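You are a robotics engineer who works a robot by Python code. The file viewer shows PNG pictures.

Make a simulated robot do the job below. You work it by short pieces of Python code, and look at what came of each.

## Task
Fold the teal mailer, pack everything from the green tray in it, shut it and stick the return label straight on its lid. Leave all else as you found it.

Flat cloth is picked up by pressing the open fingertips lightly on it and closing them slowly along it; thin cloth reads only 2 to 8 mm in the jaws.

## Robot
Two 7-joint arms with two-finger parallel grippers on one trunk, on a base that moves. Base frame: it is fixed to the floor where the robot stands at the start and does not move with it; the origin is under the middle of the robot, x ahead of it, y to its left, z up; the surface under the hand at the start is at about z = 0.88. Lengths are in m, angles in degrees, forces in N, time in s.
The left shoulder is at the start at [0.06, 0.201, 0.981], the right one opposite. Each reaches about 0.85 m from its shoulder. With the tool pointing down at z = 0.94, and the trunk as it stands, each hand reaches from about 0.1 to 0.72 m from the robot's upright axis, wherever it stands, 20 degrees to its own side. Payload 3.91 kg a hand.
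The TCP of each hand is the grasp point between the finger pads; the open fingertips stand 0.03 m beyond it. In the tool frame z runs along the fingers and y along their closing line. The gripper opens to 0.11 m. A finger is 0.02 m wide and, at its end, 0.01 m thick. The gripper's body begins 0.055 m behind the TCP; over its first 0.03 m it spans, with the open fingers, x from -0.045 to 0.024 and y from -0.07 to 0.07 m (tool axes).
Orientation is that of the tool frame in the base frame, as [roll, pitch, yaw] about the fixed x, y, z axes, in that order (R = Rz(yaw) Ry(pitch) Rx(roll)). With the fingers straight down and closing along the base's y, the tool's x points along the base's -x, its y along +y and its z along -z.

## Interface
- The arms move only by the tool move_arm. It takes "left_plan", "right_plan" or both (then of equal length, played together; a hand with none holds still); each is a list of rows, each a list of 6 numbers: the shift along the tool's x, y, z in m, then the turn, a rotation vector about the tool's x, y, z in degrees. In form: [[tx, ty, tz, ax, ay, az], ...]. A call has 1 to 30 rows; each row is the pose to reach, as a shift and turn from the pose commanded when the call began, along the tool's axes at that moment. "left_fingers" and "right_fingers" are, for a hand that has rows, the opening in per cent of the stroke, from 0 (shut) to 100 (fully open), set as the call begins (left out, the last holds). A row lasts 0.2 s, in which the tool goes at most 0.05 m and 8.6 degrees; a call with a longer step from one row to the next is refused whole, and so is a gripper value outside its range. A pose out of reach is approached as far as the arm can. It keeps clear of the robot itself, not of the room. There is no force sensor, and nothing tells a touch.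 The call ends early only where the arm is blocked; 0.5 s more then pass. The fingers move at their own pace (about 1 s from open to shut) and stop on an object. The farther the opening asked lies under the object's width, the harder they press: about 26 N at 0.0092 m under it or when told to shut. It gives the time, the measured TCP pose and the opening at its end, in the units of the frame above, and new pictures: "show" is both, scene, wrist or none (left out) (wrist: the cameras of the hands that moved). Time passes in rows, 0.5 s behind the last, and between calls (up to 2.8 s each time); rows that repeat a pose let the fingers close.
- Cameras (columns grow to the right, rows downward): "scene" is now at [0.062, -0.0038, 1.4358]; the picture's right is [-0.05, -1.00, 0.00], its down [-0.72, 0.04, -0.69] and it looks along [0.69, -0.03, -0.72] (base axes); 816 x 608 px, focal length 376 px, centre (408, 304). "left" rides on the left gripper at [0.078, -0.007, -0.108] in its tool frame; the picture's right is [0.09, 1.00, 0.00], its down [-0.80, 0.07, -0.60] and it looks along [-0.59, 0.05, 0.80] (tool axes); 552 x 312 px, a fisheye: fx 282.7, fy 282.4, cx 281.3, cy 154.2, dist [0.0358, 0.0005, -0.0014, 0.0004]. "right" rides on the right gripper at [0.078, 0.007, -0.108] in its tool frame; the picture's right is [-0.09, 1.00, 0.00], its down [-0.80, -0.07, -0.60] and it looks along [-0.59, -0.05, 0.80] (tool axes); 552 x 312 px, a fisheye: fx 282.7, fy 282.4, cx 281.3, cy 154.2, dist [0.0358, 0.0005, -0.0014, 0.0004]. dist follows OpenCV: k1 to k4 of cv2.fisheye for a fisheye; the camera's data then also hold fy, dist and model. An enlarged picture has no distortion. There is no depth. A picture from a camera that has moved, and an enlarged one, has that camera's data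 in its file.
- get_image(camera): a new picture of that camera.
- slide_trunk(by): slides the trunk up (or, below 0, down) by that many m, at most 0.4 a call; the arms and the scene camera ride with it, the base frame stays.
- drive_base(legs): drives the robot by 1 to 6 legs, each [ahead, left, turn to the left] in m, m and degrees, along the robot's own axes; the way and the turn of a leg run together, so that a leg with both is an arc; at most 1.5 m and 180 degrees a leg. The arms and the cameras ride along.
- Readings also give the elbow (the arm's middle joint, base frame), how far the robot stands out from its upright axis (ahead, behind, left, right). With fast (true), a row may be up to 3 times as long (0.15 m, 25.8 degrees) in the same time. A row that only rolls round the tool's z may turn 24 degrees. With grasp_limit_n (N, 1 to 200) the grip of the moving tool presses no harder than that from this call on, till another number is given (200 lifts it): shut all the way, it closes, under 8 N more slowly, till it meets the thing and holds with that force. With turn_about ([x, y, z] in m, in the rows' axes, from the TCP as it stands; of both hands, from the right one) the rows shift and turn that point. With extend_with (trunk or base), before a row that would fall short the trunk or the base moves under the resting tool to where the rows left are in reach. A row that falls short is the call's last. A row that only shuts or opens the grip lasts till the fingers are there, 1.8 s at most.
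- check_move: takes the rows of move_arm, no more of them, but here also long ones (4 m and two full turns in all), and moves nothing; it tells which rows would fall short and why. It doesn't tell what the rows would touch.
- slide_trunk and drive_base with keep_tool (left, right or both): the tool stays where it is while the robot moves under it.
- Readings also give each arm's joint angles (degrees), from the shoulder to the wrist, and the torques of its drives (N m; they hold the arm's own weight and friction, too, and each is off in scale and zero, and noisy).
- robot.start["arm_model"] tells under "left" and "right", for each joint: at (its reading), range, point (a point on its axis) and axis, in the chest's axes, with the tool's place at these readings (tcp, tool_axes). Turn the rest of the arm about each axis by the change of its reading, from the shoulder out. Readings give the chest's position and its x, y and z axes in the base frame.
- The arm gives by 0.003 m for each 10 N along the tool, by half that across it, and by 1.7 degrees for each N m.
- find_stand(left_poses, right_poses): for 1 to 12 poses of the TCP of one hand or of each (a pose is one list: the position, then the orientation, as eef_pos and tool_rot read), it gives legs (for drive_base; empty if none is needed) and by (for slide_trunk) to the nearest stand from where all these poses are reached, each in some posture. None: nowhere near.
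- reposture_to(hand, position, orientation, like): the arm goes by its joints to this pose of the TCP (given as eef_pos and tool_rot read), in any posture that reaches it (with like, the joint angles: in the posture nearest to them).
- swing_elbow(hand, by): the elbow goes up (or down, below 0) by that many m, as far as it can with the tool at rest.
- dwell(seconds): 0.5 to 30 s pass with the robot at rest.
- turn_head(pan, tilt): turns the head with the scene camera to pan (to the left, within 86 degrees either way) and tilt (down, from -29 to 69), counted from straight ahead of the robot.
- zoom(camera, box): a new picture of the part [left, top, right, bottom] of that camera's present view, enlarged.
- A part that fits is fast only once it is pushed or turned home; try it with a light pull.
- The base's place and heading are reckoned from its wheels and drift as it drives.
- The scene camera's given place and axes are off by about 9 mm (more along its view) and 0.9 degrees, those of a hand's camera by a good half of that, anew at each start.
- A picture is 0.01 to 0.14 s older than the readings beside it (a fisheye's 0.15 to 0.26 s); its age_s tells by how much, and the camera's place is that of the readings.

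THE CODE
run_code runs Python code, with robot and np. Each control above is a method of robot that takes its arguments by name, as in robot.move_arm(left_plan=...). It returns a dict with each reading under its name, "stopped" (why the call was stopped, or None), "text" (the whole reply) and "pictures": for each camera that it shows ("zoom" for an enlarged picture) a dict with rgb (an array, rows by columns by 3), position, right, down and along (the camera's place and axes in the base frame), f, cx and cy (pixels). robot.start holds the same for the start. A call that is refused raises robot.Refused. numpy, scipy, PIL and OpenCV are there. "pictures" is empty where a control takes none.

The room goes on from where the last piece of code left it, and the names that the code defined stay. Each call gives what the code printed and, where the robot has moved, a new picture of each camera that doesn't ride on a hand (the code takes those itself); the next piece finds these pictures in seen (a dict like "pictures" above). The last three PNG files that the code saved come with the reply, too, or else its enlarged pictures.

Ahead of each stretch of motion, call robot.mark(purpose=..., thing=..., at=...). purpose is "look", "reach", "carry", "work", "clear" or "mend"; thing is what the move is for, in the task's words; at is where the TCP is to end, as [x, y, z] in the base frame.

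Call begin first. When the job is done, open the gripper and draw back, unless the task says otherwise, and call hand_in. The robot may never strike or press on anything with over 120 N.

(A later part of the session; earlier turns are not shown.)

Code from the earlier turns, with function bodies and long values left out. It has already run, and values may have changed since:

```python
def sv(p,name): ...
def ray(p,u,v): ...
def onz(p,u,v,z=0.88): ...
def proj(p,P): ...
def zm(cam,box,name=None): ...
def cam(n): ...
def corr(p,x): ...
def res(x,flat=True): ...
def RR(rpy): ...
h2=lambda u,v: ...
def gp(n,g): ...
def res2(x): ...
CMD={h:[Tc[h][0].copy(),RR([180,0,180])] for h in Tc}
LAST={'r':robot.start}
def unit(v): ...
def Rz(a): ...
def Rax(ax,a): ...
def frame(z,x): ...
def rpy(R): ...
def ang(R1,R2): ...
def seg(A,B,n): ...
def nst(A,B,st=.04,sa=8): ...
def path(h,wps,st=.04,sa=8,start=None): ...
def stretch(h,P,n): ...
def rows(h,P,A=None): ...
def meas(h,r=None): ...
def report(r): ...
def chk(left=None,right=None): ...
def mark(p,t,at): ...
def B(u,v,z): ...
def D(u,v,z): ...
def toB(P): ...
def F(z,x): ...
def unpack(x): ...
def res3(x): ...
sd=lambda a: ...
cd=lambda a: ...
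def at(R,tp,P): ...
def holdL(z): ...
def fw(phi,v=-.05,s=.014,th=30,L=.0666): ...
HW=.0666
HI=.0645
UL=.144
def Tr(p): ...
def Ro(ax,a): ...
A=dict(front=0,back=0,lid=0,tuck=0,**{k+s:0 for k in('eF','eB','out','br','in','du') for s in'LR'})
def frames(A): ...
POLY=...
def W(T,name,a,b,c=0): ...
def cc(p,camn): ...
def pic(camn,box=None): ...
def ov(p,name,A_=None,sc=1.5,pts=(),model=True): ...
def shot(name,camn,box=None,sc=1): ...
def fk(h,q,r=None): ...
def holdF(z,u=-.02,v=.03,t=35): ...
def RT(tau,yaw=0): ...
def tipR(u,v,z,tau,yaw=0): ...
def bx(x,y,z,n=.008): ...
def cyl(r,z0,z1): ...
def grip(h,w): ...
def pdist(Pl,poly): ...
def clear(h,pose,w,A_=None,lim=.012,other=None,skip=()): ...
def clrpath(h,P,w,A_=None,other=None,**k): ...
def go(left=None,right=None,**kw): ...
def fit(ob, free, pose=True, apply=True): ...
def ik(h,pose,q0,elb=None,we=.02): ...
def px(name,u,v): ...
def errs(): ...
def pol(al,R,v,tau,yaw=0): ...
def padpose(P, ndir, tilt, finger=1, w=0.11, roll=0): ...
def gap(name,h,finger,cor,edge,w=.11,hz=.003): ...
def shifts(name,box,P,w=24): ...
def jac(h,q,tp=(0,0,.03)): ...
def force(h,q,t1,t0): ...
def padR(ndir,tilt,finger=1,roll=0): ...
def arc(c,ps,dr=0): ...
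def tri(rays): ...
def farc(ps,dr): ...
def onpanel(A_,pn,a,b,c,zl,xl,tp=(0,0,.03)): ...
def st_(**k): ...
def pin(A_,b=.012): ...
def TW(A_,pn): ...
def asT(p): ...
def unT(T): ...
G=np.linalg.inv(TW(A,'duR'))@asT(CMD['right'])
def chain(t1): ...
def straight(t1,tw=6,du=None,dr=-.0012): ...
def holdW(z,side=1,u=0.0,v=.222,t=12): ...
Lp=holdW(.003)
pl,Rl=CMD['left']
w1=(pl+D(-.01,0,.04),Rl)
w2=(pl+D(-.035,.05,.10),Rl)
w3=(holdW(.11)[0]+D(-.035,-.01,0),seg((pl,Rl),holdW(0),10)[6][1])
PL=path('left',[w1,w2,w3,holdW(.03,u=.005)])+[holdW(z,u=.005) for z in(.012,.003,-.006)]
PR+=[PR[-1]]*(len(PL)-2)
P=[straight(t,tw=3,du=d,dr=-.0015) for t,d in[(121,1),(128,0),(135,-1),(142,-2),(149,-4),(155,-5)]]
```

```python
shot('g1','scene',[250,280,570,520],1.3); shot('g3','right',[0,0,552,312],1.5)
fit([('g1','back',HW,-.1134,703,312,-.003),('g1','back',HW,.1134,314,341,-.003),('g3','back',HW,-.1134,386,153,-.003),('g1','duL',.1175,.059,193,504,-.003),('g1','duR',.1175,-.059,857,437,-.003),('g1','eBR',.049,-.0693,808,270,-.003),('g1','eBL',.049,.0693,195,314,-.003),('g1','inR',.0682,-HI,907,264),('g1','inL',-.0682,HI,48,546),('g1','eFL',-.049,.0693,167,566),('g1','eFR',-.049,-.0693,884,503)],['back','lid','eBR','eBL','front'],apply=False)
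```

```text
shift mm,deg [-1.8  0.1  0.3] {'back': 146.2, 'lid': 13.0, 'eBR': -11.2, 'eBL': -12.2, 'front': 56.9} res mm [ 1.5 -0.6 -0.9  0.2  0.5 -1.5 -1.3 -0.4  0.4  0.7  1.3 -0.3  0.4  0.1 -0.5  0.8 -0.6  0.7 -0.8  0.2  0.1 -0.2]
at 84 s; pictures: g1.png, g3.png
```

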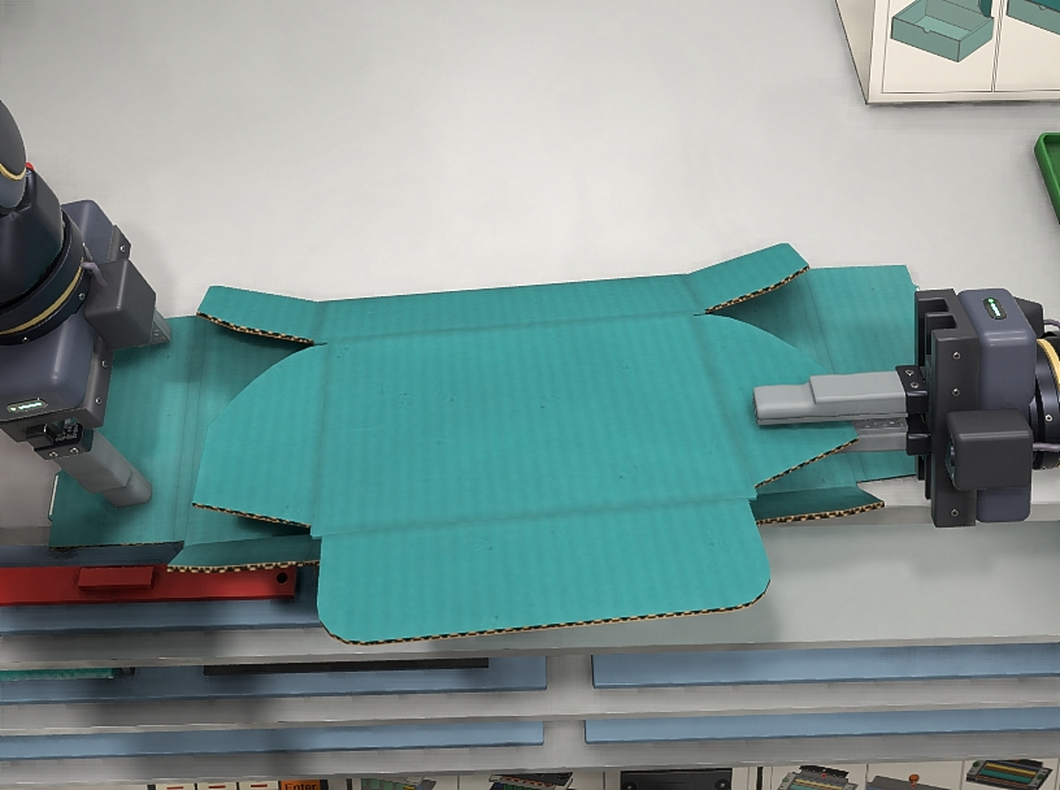

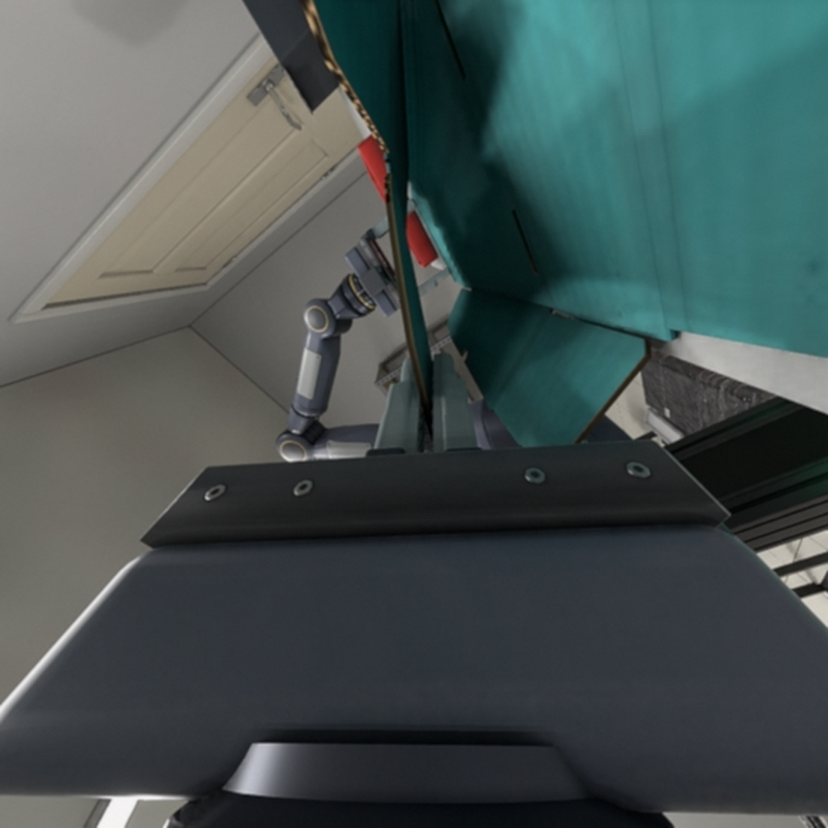

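```python
P=[straight(t,tw=w_,du=d,dr=-.0005) for t,w_,d in[(147,2,-3),(139,1,0),(131,0,2),(123,0,4),(115,0,6),(107,0,8),(99,0,10),(91,0,12),(84,0,14)]]
mark('work','teal mailer',P[-1][0])
r=go(right=P); print(r['right_joint torques'])
mark('clear','teal mailer',P[-1][0])
r=go(right=[P[-1]],rf=100); errs()
shot('g1','scene',[250,220,570,460],1.3); shot('g3','right',[0,0,552,312],1.5)
```

```text
left pos [0.4605 0.0614 0.914 ] err mm [-2.4  0.5  8.9] rot err [-0.2 -0.1  0.2] w 0.0902 q [-17.4, 31.7, -27.0, 114.3, 10.2, 35.9, -102.0]
right pos [ 0.5875 -0.2915  1.0458] err mm [ 1.9 -0.5 -0. ] rot err [-0.1 -0.1 -0. ] w 0.0019 q [60.1, 56.4, 63.2, 95.4, 16.6, 51.6, -98.9]
[-3.49, -15.95, 6.73, -2.51, 1.05, 0.33, -0.08]
left pos [0.4605 0.0614 0.914 ] err mm [-2.4  0.5  8.9] rot err [-0.1 -0.1  0.2] w 0.0902 q [-17.4, 31.8, -27.0, 114.3, 10.2, 35.9, -102.0]
right pos [ 0.5866 -0.2906  1.0446] err mm [ 1.   0.4 -1.2] rot err [-0.1 -0.1 -0. ] w 0.1095 q [60.2, 56.4, 63.3, 95.7, 16.6, 51.3, -99.0]
left cam err [-1.   0.1 11. ] torq [-1.77, -3.51, 0.77, -1.87, 0.04, -1.31, 0.14]
right cam err [ 0.9 -1.4 -0.4] torq [-3.47, -14.97, 6.67, -2.23, 0.85, 0.22, -0.22]
at 88 s; pictures: scene, g1.png, g3.png
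```

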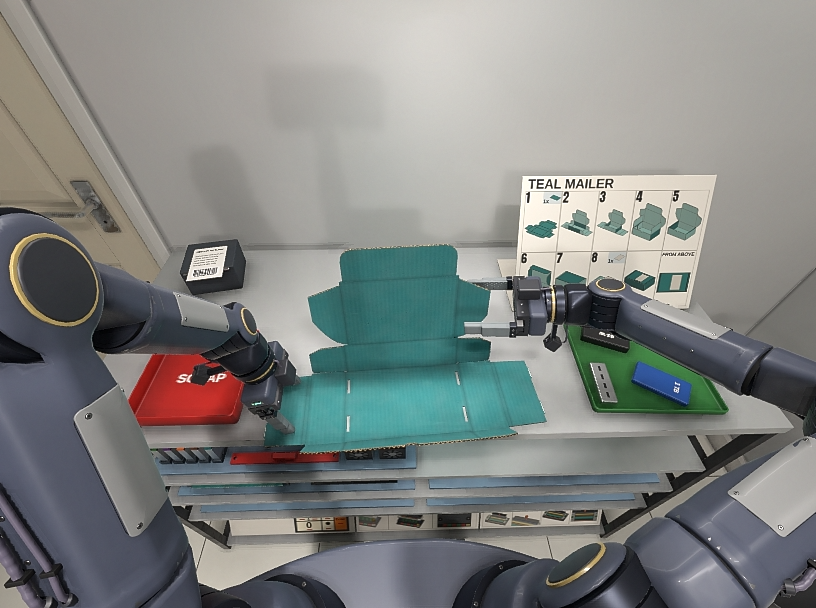

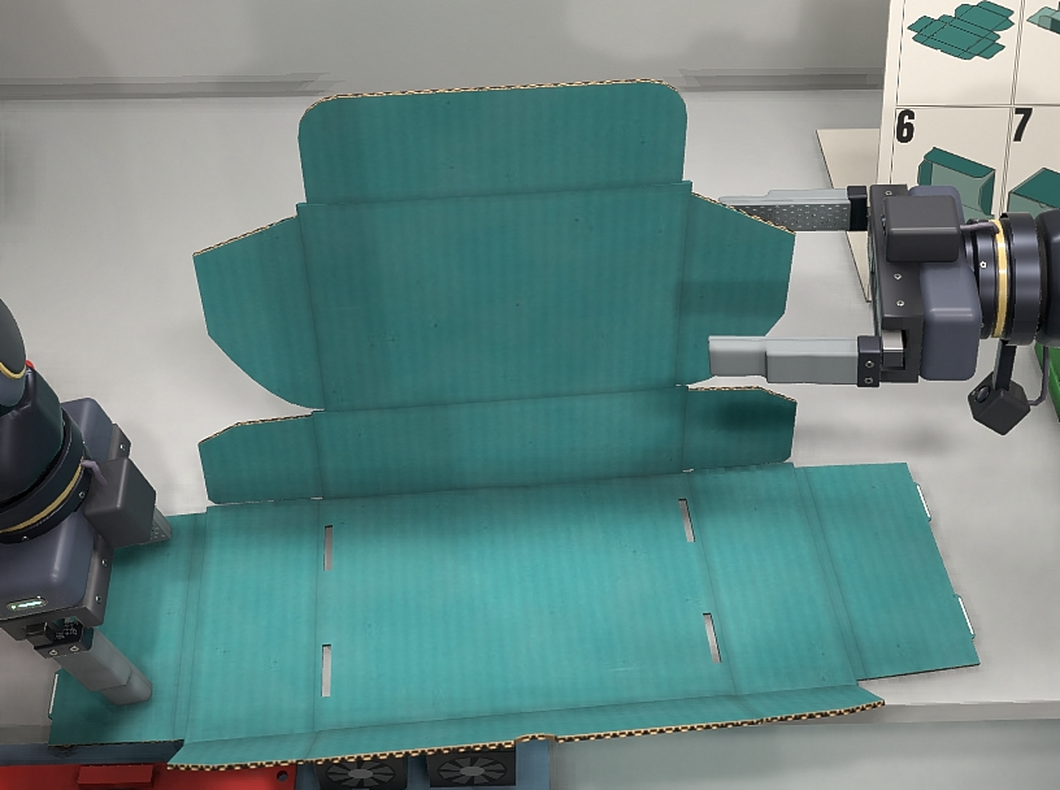

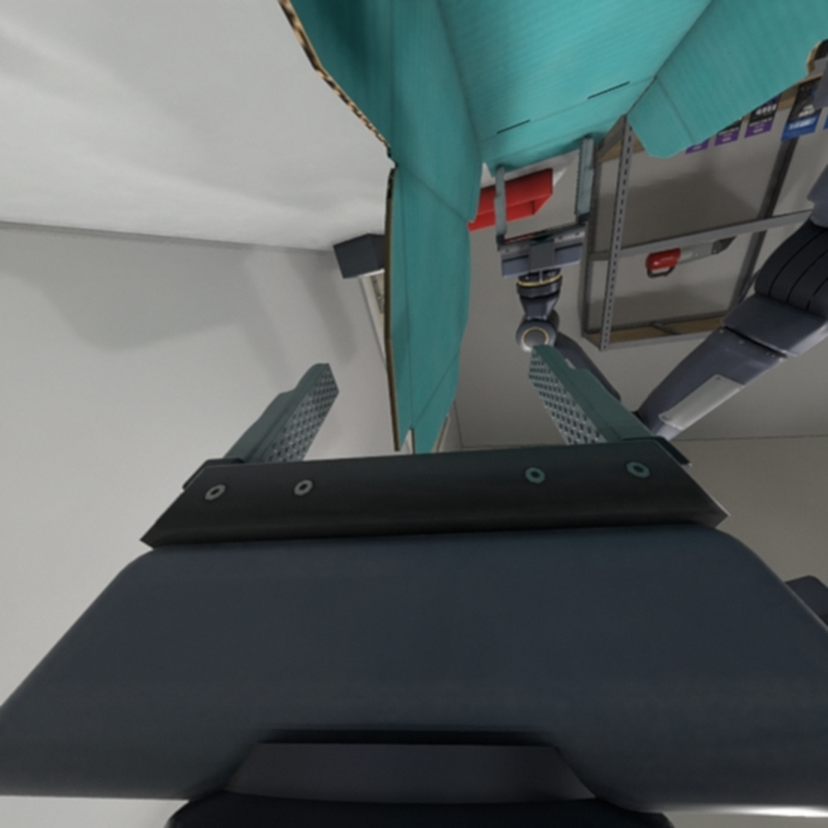

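```python
A.update(back=80,lid=0,duR=8)
fit([('g1','back',HW,-.1134,688,388),('g1','back',HW,.1134,313,412),('g1','lid',UL,.105,298,206),('g1','lid',UL,-.105,691,182),('g1','duL',.1175,.059,194,257),('g1','duR',.1175,-.059,795,235),('g1','eBR',.049,-.0693,797,402),('g1','eBL',.049,.0693,199,443),('g1','inR',.0682,-HI,907,463),('g1','inR',-.0682,-HI,979,664),('g1','inL',-.0682,HI,48,744),('g1','base',.0392,-.1095,686,521),('g1','base',.0392,.1095,328,548),('g1','base',-.0392,-.1095,712,638),('g1','base',-.0392,.1095,326,671),('g1','eFL',-.049,.0693,167,765),('g1','eFR',-.049,-.0693,884,702),('g3','back',HW,-.1134,391,151),('g3','duR',.1175,-.059,399,449)],['back','lid','eBR','eBL','front','duR'])
```

```text
shift mm,deg [-1.6 -0.3  0.2] {'back': 75.2, 'lid': 3.1, 'eBR': -0.6, 'eBL': -1.5, 'front': 56.5, 'duR': 15.8} res mm [ 0.5 -0.5 -1.1  0.8 -0.7  0.  -0.3  0.6 -1.4 -1.3  0.8 -0.4  0.6 -0.3 -0.6 -0.2  0.3  0.5  1.1  0.4 -0.3  0.4  0.9 -0.5  0.2 -0.2  0.1  0.3 -0.1 -0.3 -0.6
 -0.1  0.6  0.  -0.4  1.8  0.2  1.3]
{'c': array([ 0.4835, -0.1567,  0.8797]), 'yaw': 7.357098546046766}
at 88 s; pictures: none, as the robot has not moved
```

```python
ZT=.0015; BR=.007; HI=.065
for s,g in(('L',1),('R',-1)):
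    POLY['br'+s]=[(-.0715,0),(.0715,0),(.0715,g*BR),(-.0715,g*BR)]; POLY['in'+s]=[(-.0715,0),(.0715,0),(.0682,g*HI),(-.0682,g*HI)]
def W(T,name,a,b,c=.0015): return B(*(T[name]@np.array([a,b,c,1]))[:3])
_fit=fit
def fit(ob,free,**k): return _fit([tuple(o[:6])+((o[6] if len(o)>6 else 1)*.0015,) for o in ob],free,**k)
def pin2(q,poly):
    poly=np.array(poly); dmin=np.full(len(q),9.); cr=[]
    for a,b in zip(poly,np.roll(poly,-1,0)):
        e=b-a; t=np.clip((q-a)@e/(e@e),0,1); dmin=np.minimum(dmin,np.linalg.norm(q-a-t[:,None]*e,axis=1)); cr.append(e[0]*(q-a)[:,1]-e[1]*(q-a)[:,0])
    cr=np.array(cr); dmin[(cr>=0).all(0)|(cr<=0).all(0)]=0; return dmin
def pdist(Pl,poly): return np.hypot(pin2(Pl[:,:2],poly),np.maximum(np.abs(Pl[:,2])-.0015,0))
def touch(h,w,R,A_,pn,a,b,parts=('f+','f-'),tp=(0,0,.03),push=0):
    T=TW(A_,pn); p=(T@np.array([a,b,0,1]))[:3]-R@np.array(tp); Gp=grip(h,w)
    Pt=np.vstack([Gp[k] for k in parts])@R.T+p; Pl=(Pt-T[:3,3])@T[:3,:3]; m=pin2(Pl[:,:2],POLY[pn])<.001
    return (p-T[:3,2]*(Pl[m,2].max()+.0015-push),R)
def lean(du,dv,yaw=0):
    # tool whose top leans by du (deg, to +u) and dv (deg, to +v); yaw 0: camera toward the robot
    z=-unit([np.tan(np.radians(du)),np.tan(np.radians(dv)),1]); return F(z,Rz(yaw)@np.array([-1,0,0.]))
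OBB=[('g1','back',HW,-.1134,688,388),('g1','back',HW,.1134,313,412),('g1','lid',UL,.105,298,206),('g1','lid',UL,-.105,691,182),('g1','duL',.1175,.059,194,257),('g1','duR',.1175,-.059,795,235),('g1','eBR',.049,-.0693,797,402),('g1','eBL',.049,.0693,199,443),('g1','inR',.0682,-HI,907,463),('g1','inR',-.0682,-HI,979,664),('g1','inL',-.0682,HI,48,744),('g1','base',.0392,-.1095,686,521),('g1','base',.0392,.1095,328,548),('g1','base',-.0392,-.1095,712,638),('g1','base',-.0392,.1095,326,671),('g1','eFL',-.049,.0693,167,765),('g1','eFR',-.049,-.0693,884,702),('g3','back',HW,-.1134,391,151,-1),('g3','duR',.1175,-.059,399,449)]
fit(OBB,['back','lid','eBR','eBL','front','duR'])
def earB(al,side='R'):
    g=-1 if side=='R' else 1; h='right' if side=='R' else 'left'
    R=lean(np.interp(al,[0,60,110,165],[5,-5,-15,-18]),g*np.interp(al,[0,60,110,165],[42,32,12,5]),0)
    return touch(h,0,R,st_(**{'eB'+side:al}),'eB'+side,.018,g*np.interp(al,[0,90,165],[.052,.055,.057]))
q=np.array(LAST['r']['right_joint angles'])
for al in(-10,0,20,40,60,80,100,120,140,155,168):
    p=earB(al); q,er,pts=ik('right',p,q); print(al,np.round(q),np.round(toB(p[0]),3),{k:v for k,v in clear('right',p,0,st_(eBR=al),lim=.012).items() if 'eBR' not in k})
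```

```text
shift mm,deg [ 0.4  0.1 -0. ] {'back': 76.0, 'lid': 1.0, 'eBR': -2.9, 'eBL': -3.7, 'front': 55.0, 'duR': 16.6} res mm [ 0.7  1.6 -1.   2.9 -0.4  0.1 -0.8  0.8 -1.  -1.  -0.1  0.2  0.  -0.  -0.2 -0.1  0.2  0.2  0.9  0.2 -0.4 -0.2  0.8 -0.8  0.1 -0.6 -0.  -0.1 -0.1 -0.7 -0.3
 -0.2  0.   0.2 -2.3 -0.8 -0.1  0.1]
{'c': array([ 0.4838, -0.1566,  0.8797]), 'yaw': 7.329578858359249}
-10 [ 28.  52.  22.  77.   3.  64. -16.] [ 0.109 -0.181  0.034] {'f+:table': 12, 'f-:table': 5}
0 [ 29.  50.  23.  79.   3.  63. -17.] [ 0.099 -0.185  0.037] {'f-:table': 7}
20 [ 30.  45.  22.  88.   2.  57. -16.] [ 0.077 -0.187  0.043] {'f-:outR': 11}
40 [ 29.  40.  22.  96.   2.  50. -15.] [ 0.057 -0.181  0.049] {'body:duR': 9}
60 [ 27.  35.  21. 103.   1.  43. -12.] [ 0.039 -0.169  0.054] {}
80 [ 17.  30.  15. 111.  -5.  33.  -2.] [ 0.025 -0.148  0.059] {}
100 [  1.  27.   5. 117. -15.  25.  14.] [ 0.018 -0.124  0.061] {}
120 [-14.  28.  -6. 119. -23.  21.  27.] [ 0.018 -0.103  0.061] {}
140 [-23.  31. -11. 117. -26.  21.  34.] [ 0.025 -0.083  0.059] {}
155 [-28.  34. -14. 115. -28.  21.  38.] [ 0.036 -0.071  0.056] {}
168 [-30.  37. -15. 113. -28.  21.  39.] [ 0.048 -0.063  0.053] {}
at 88 s; pictures: none, as the robot has not moved
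```

```python
def earB(al,side='R'):
    g=-1 if side=='R' else 1; h='right' if side=='R' else 'left'
    R=lean(np.interp(al,[0,60,110,165],[5,-8,-15,-18]),g*np.interp(al,[0,60,110,165],[44,36,12,5]),0)
    return touch(h,0,R,st_(**{'eB'+side:al}),'eB'+side,np.interp(al,[0,60],[.025,.018]),g*np.interp(al,[0,90,165],[.052,.055,.057]))
pr,Rr=CMD['right']; s0=earB(-14)
out=(pr-Rr[:,2]*.075,Rr); ab=(s0[0]-s0[1][:,2]*.06+D(0,-.015,0),s0[1])
P1=path('right',[out,ab,s0]); clrpath('right',P1,0,lim=.01)
AL=[0,14,28,42,56,70,84,98,112,126,140,152,162,170]
P2=[earB(a) for a in AL]; chk(right=P1+P2)
pl,Rl=CMD['left']
mark('reach','teal mailer',s0[0])
r=go([(pl+[0,0,-.003],Rl)]*len(P1),P1,rf=0)
mark('work','teal mailer',P2[-1][0])
r=go(right=P2); errs(); A['eBR']=170
ov(pic('scene',[250,220,570,460]),'o2',sc=1.3); ov(pic('right',[0,0,552,312]),'o1')
```

```text
right 0 {'f-:duR': 4}
every row is in reach
left pos [0.4606 0.0614 0.9139] err mm [-2.3  0.5 11.8] rot err [-0.2 -0.1  0.2] w 0.0902 q [-17.4, 31.8, -27.0, 114.2, 10.2, 35.9, -102.0]
right pos [ 0.6194 -0.3206  0.9172] err mm [ 0.1  0.  -2.2] rot err [0.1 0.2 0.1] w 0.0002 q [28.8, 52.7, 23.6, 75.6, 3.8, 65.0, -16.7]
left pos [0.4606 0.0615 0.9139] err mm [-2.3  0.6 11.8] rot err [-0.3 -0.1  0.2] w 0.0902 q [-17.3, 31.8, -26.9, 114.2, 10.3, 35.9, -102.0]
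right pos [ 0.5419 -0.2116  0.9308] err mm [ 0.9 -0.1 -1.4] rot err [-0.1  0.1 -0. ] w 0.0002 q [-29.6, 37.0, -15.0, 112.5, -28.3, 21.1, 39.4]
left cam err [-1.   0.1 14.1] torq [-0.16, -0.84, -0.22, -0.75, -0.4, -1.62, 0.09]
right cam err [-1.1  0.3  0.6] torq [-2.67, -12.09, 1.22, -5.12, -0.16, -0.38, -0.21]
at 95 s; pictures: scene, o2.png, o1.png
```

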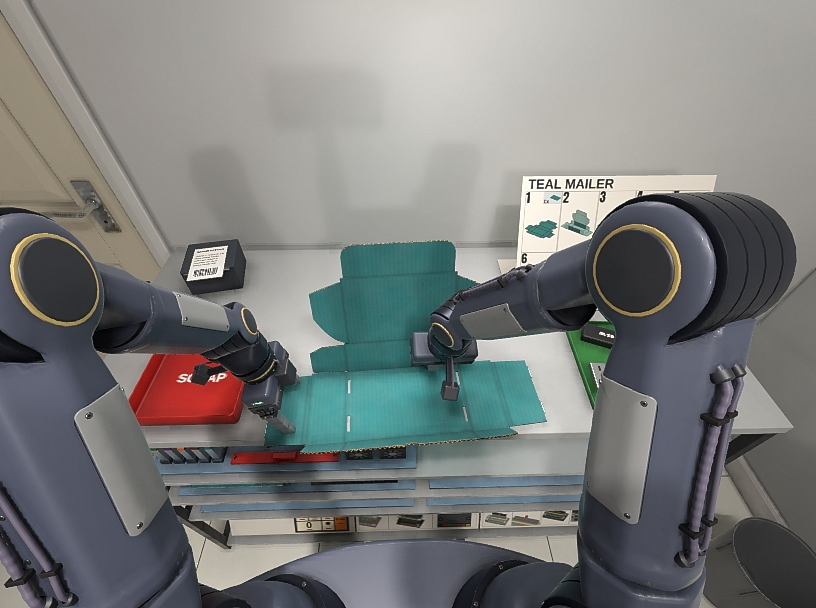

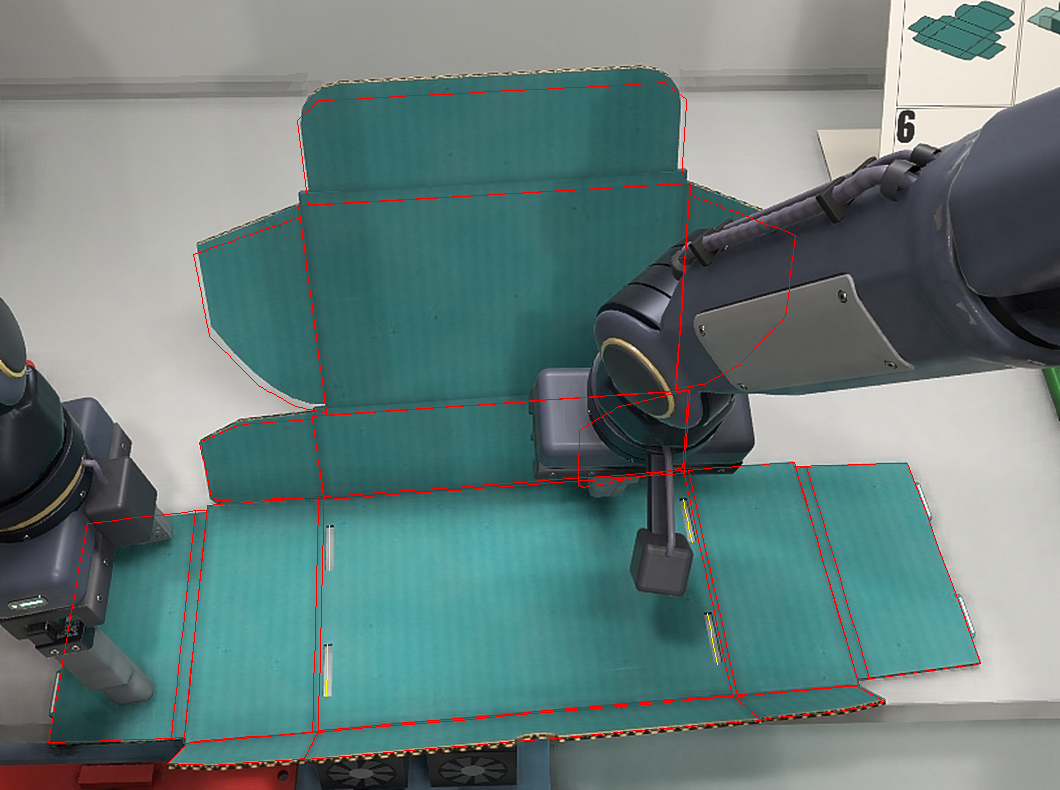

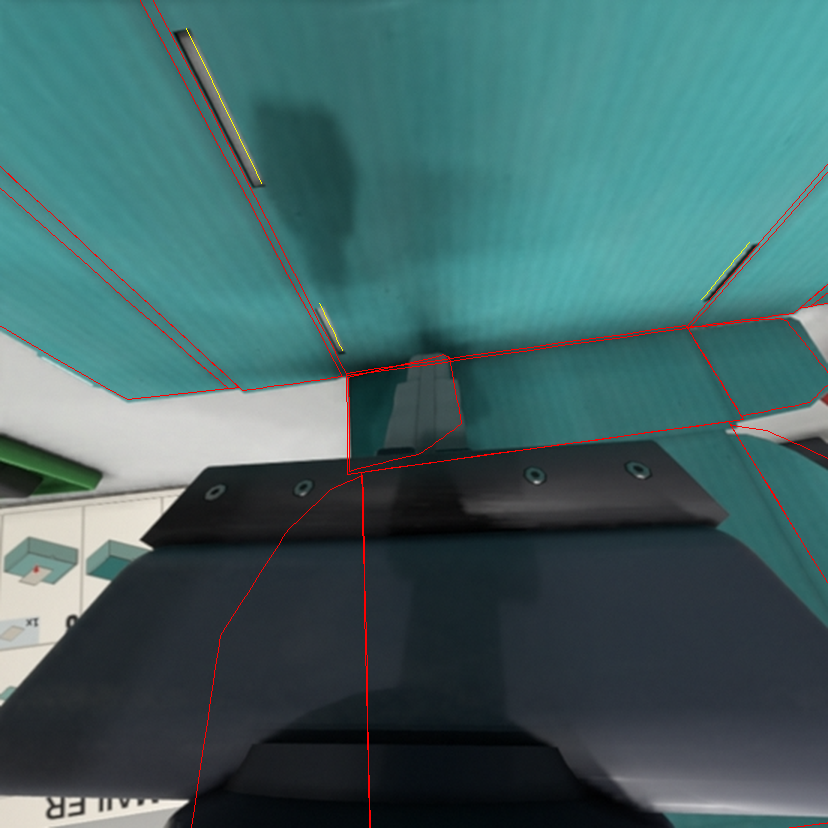

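```python
A['eBR']=88; A['front']=55
def frontP(phi,v=.03):
    R=lean(-np.interp(phi,[50,90,130,160],[14,22,12,0]),0)
    return touch('right',0,R,st_(front=phi),'front',-np.interp(phi,[50,80,160],[.045,.051,.052]),v)
pr,Rr=CMD['right']; s0=frontP(55); s0=(s0[0]+D(-.008,0,0),s0[1])
P1=path('right',[(pr+D(-.022,.004,.004),Rr,.012),(pr+D(-.06,.03,.04),Rr),(B(-.10,.0,.122),s0[1]),(s0[0]+D(-.004,0,.04),s0[1]),s0])
clrpath('right',P1[2:],0,lim=.01)
PH=[58,68,78,88,98,108,118,128,138,147,155,163]
P2=[frontP(a) for a in PH]; chk(right=P1+P2)
for a in(163,): print(clear('right',frontP(a),0,st_(front=a),other=('left',meas('left'),.09)),clear('left',meas('left'),.09,st_(front=a)))
mark('reach','teal mailer',s0[0])
r=go(right=P1); errs()
shot('g1','scene',[250,220,570,460],1.3); ov(pic('right',[0,0,552,312]),'o1')
```

```text
right 7 {'f+:front': 5, 'f-:front': 5}
right 8 {'f+:front': 8, 'f-:front': 8}
every row is in reach
{'f+:front': 0, 'f-:front': 0} {'f+:brL': 12, 'f+:inL': 0, 'f+:table': 3, 'f-:brL': 12, 'f-:inL': 0, 'f-:table': 3}
left pos [0.4606 0.0615 0.9139] err mm [-2.3  0.6 11.8] rot err [-0.3 -0.1  0.2] w 0.0902 q [-17.3, 31.8, -26.9, 114.1, 10.4, 36.0, -102.0]
right pos [ 0.3472 -0.1426  0.9371] err mm [-0.8  1.2  0.4] rot err [-0.1 -0.  -0.2] w 0.0002 q [-67.2, 34.8, -18.2, 131.4, -34.1, 24.7, 79.1]
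left cam err [-1.2 -0.  12.1] torq [0.2, -0.64, -0.31, -0.65, -0.48, -1.45, 0.08]
right cam err [-0.9 -0.1  1.1] torq [-1.31, -8.61, 0.25, -4.27, -0.08, -0.01, -0.2]
at 98 s; pictures: scene, g1.png, o1.png
```

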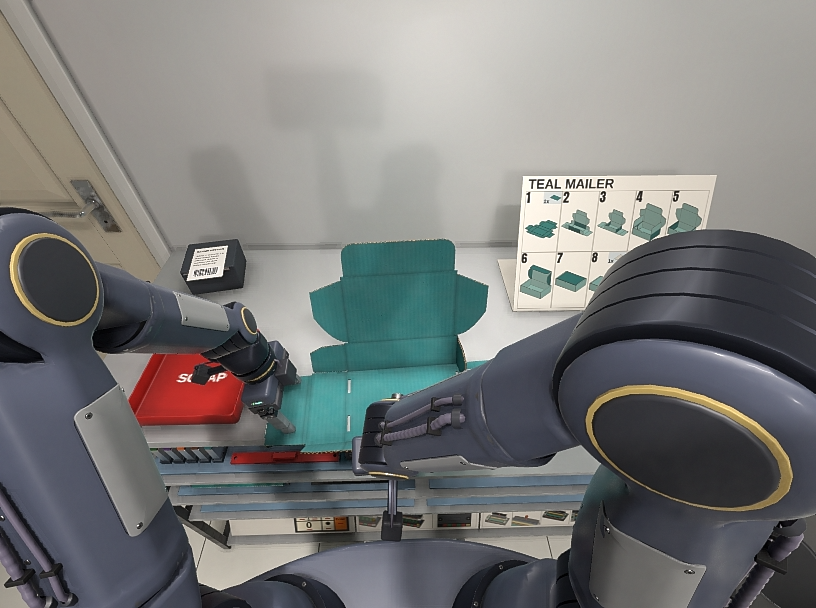

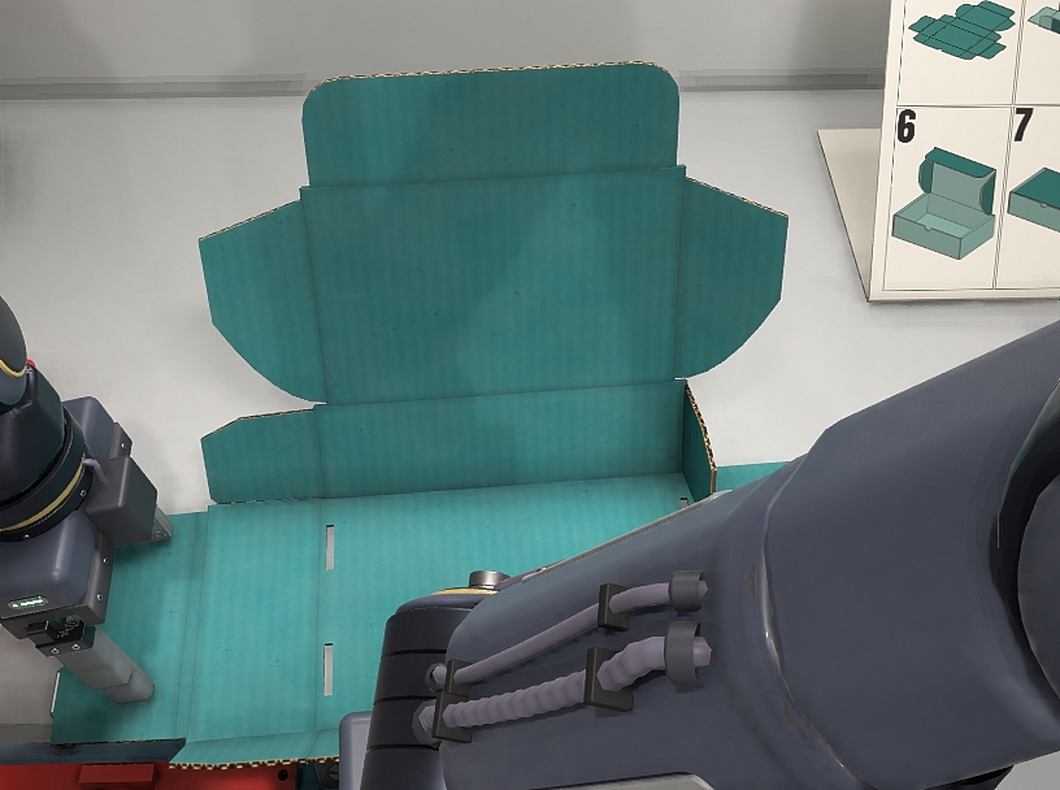

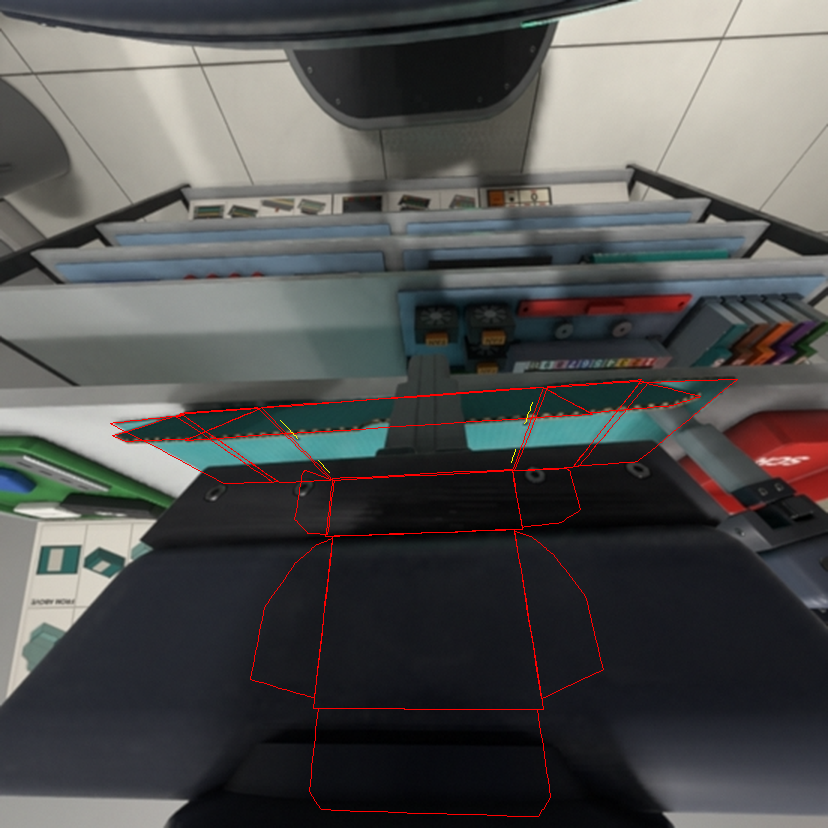

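```python
mark('work','teal mailer',P2[-1][0])
r=go(right=P2); errs(); A['front']=160
ov(pic('scene',[250,220,570,460]),'o2',sc=1.3); ov(pic('right',[0,0,552,312]),'o1')
```

```text
left pos [0.4635 0.0614 0.9136] err mm [ 0.6  0.5 11.5] rot err [-0.1 -0.1  1. ] w 0.0902 q [-17.2, 32.3, -26.9, 113.6, 10.7, 35.9, -101.5]
right pos [ 0.446  -0.1318  0.9445] err mm [-7.7 -1.6 13.9] rot err [0.1 0.3 0.2] w 0.0002 q [-37.6, 41.3, -4.7, 105.9, -18.5, 46.1, 45.9]
left cam err [ 0.   1.4 12.4] torq [-1.17, -1.03, 0.06, 2.39, -0.91, -0.06, -0.29]
right cam err [-5.3 -0.4 12.1] torq [2.38, -0.51, -3.23, -5.94, -1.8, -3.77, -0.17]
at 104 s; pictures: scene, o2.png, o1.png
```

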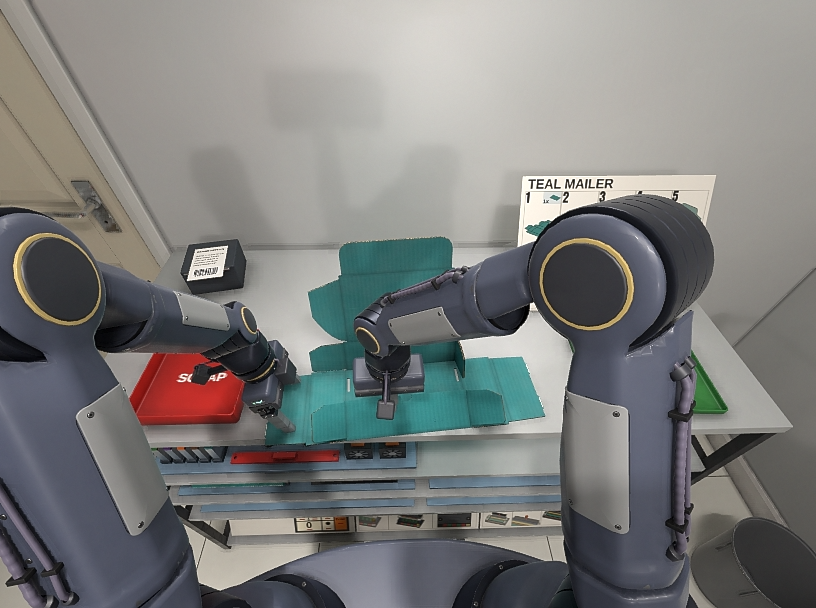

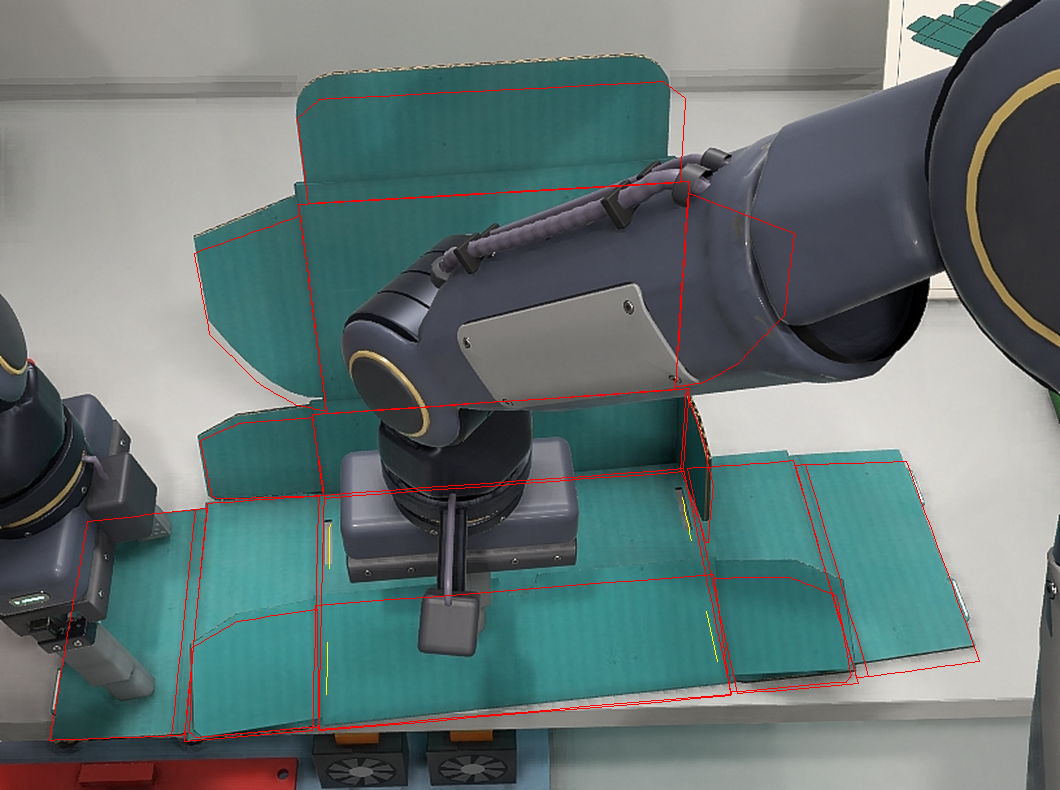

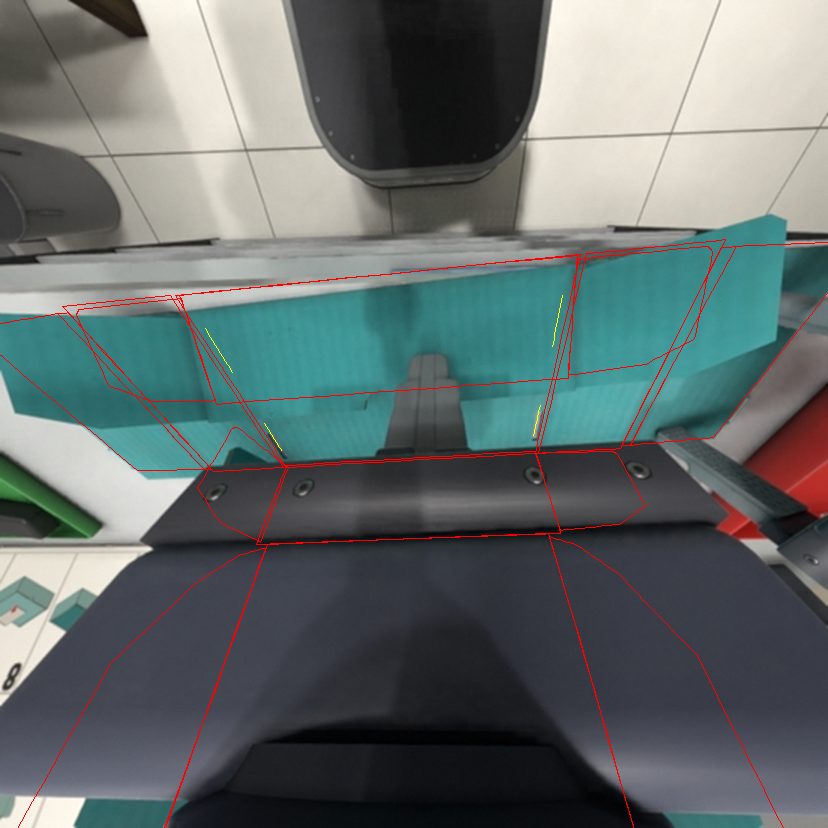

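```python
P=[frontP(a) for a in(145,130,112,94,76)]
s1=(B(-.125,-.12,.075),lean(-12,-8))
P+=path('right',[(P[-1][0]+D(-.012,-.03,.005),P[-1][1]),s1],start=P[-1])
mark('clear','teal mailer',s1[0])
r=go(right=P); errs(); A.update(front=80,back=71)
shot('g1','scene',[250,220,570,460],1.3); shot('g3','right',[0,0,552,312],1.5)
```

```text
left pos [0.4636 0.0614 0.9135] err mm [ 0.7  0.5 11.4] rot err [-0.1 -0.   1. ] w 0.0902 q [-17.4, 31.9, -27.1, 114.0, 10.5, 35.9, -101.5]
right pos [ 0.3756 -0.2929  0.9559] err mm [ 0.4 -1.3  1.2] rot err [ 0.2 -0.1 -0.1] w 0.0002 q [-35.0, 9.3, -22.4, 142.9, -28.1, 21.9, 35.4]
left cam err [ 0.   1.3 12.5] torq [-0.94, -0.8, 0.34, 0.15, -0.7, -1.24, -0.28]
right cam err [ 0.6 -2.   0.8] torq [-1.07, -3.27, 0.97, -4.95, -0.1, -0.18, -0.17]
at 107 s; pictures: scene, g1.png, g3.png
```

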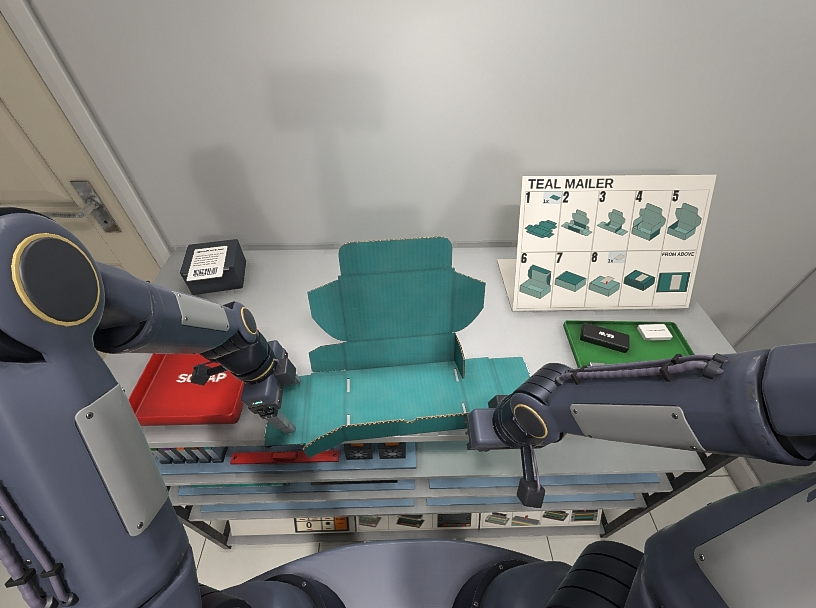

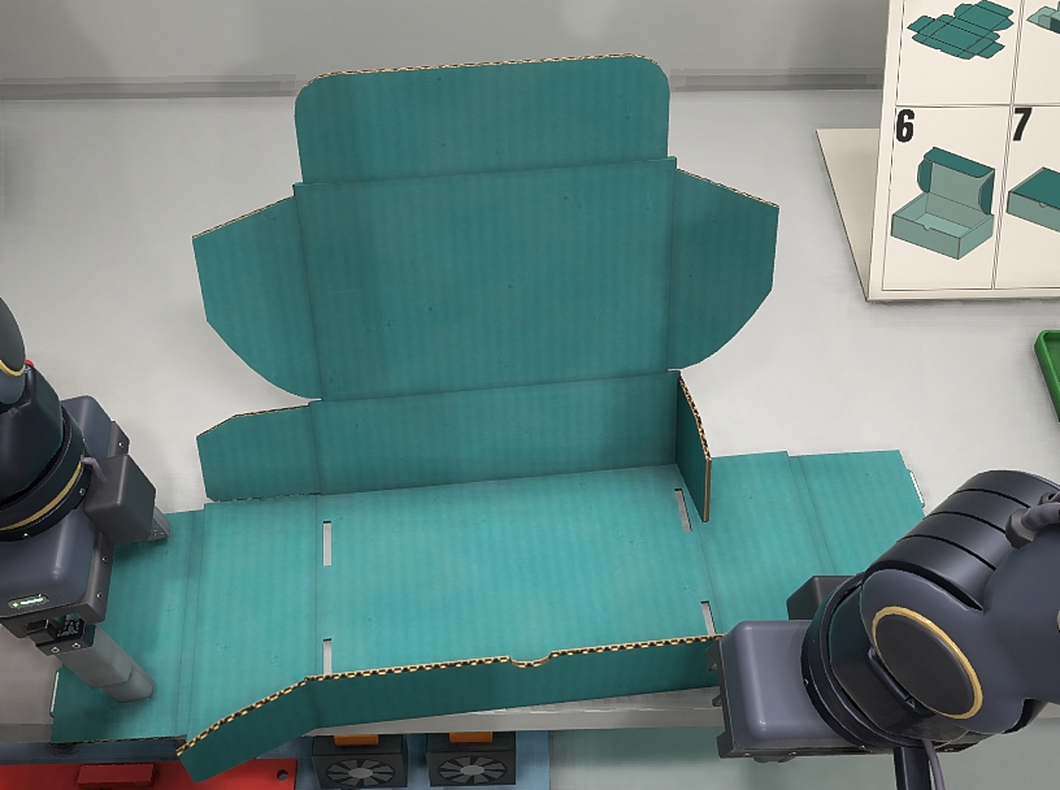

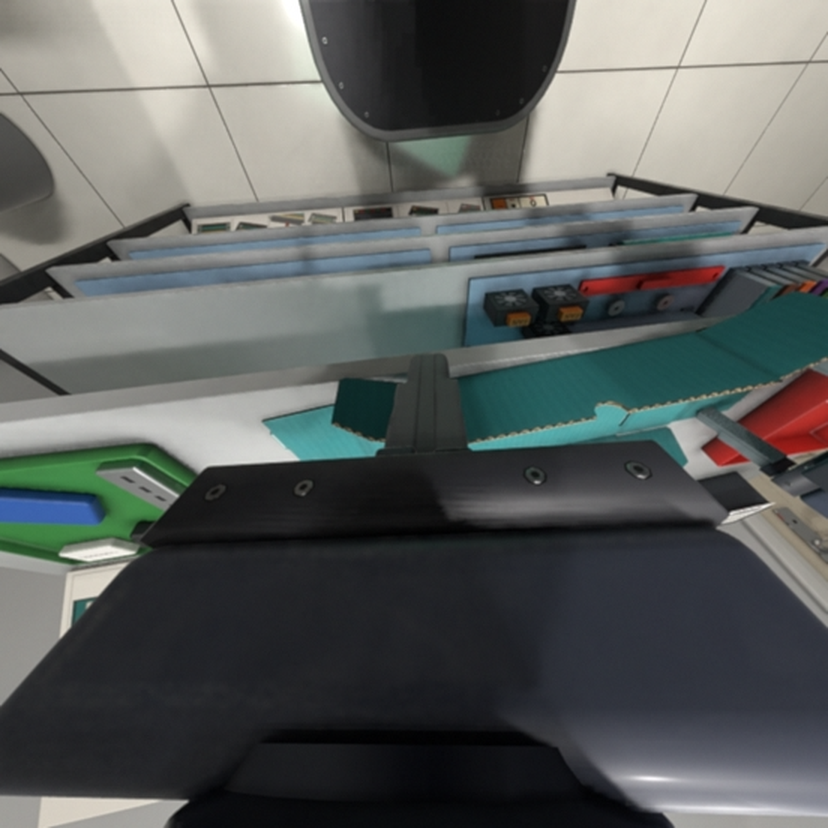

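```python
A.update(eFL=-20,eFR=-20)
fit([('g1','back',HW,-.1134,679,372),('g1','back',HW,.1134,310,403),('g1','lid',UL,.105,294,185),('g1','lid',UL,-.105,676,158),('g1','duL',.1175,.059,193,239),('g1','duR',.1175,-.059,779,208),('g1','eBR',.049,-.0693,706,459),('g1','eBR',.005,-.0693,704,520),('g1','eBL',.049,.0693,197,437),('g1','inR',.0682,-HI,899,450),('g1','inL',-.0682,HI,51,741),('g1','base',.0392,-.1095,683,510),('g1','base',.0392,.1095,327,543),('g1','eFL',-.049,.0693,178,752),('g1','front',-HW,.1134,307,677),('g1','front',-HW,None,650,640),('g3','eFR',-.049,-.0693,332,421,-1),('g3','eFR',-.005,-.0693,340,381,-1),('g3','inR',-.0682,-HI,263,421)],['back','lid','eBR','eBL','front','duR','eFL','eFR'])
print(clear('right',CMD['right'],0,lim=.03))
```

```text
shift mm,deg [4.8 0.3 1.2] {'back': 68.4, 'lid': 4.3, 'eBR': 89.3, 'eBL': -1.9, 'front': 86.6, 'duR': 17.3, 'eFL': -20.2, 'eFR': -17.7} res mm [ 1.5  0.3 -0.   0.7  0.9  0.6 -0.2  0.5  0.1 -1.   0.1  0.  -0.  -0.9 -0.   0.4  0.4  0.1  1.2 -0.4  0.3  1.5  1.  -0.6  0.6 -0.2 -0.   0.  -0.1  0.1 -1.
  2.4  0.9  1.8 -1.   1.1  0.7]
{'c': array([ 0.4886, -0.1563,  0.8797]), 'yaw': 8.576997286745764}
{}
at 107 s; pictures: none, as the robot has not moved
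```

```python
def earF(al,side='R'):
    g=-1 if side=='R' else 1; h='right' if side=='R' else 'left'
    R=lean(np.interp(al,[-20,45,90,135,168],[-9,-8,0,8,10]),g*np.interp(al,[-20,45,90,135,168],[0,8,12,8,2]),0)
    return touch(h,0,R,st_(**{'eF'+side:al}),'eF'+side,-.018,g*np.interp(al,[0,90,165],[.052,.053,.056]))
s0=earF(-30); P1=path('right',[(s0[0]+D(-.003,0,.02),s0[1]),s0],st=.03); clrpath('right',P1,0,lim=.008)
AL=[-16,-2,12,26,40,54,68,82,96,110,124,138,150,160,169]; P2=[earF(a) for a in AL]
for a,p in zip(AL,P2):
    c={k:v for k,v in clear('right',p,0,st_(eFR=a),lim=.009).items() if 'eFR' not in k}
    if c: print(a,c)
k=chk(right=P1+P2)
if 'every row' in k['text']:
    mark('reach','teal mailer',s0[0]); r=go(right=P1,quiet=True)
    mark('work','teal mailer',P2[-1][0]); r=go(right=P2); errs(); A['eFR']=168
    ov(pic('scene',[250,220,570,460]),'o2',sc=1.3); ov(pic('right',[0,0,552,312]),'o1')
```

```text
every row is in reach
left pos [0.4636 0.0615 0.9135] err mm [ 0.7  0.6 11.4] rot err [-0.2 -0.   0.9] w 0.0902 q [-17.4, 31.8, -27.1, 114.1, 10.5, 35.9, -101.5]
right pos [ 0.4498 -0.2245  0.9301] err mm [-1.   0.1  0. ] rot err [-0.2 -0.2 -0.2] w 0.0002 q [-25.6, 36.8, -8.3, 110.4, -12.4, 49.4, 25.9]
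left cam err [-0.   1.2 12.6] torq [-0.66, -1.02, -0.04, -0.01, -0.74, -1.52, -0.29]
right cam err [-0.   0.5  1.3] torq [-3.11, -11.13, 1.34, -4.46, 0.07, 0.31, -0.16]
at 112 s; pictures: scene, o2.png, o1.png
```

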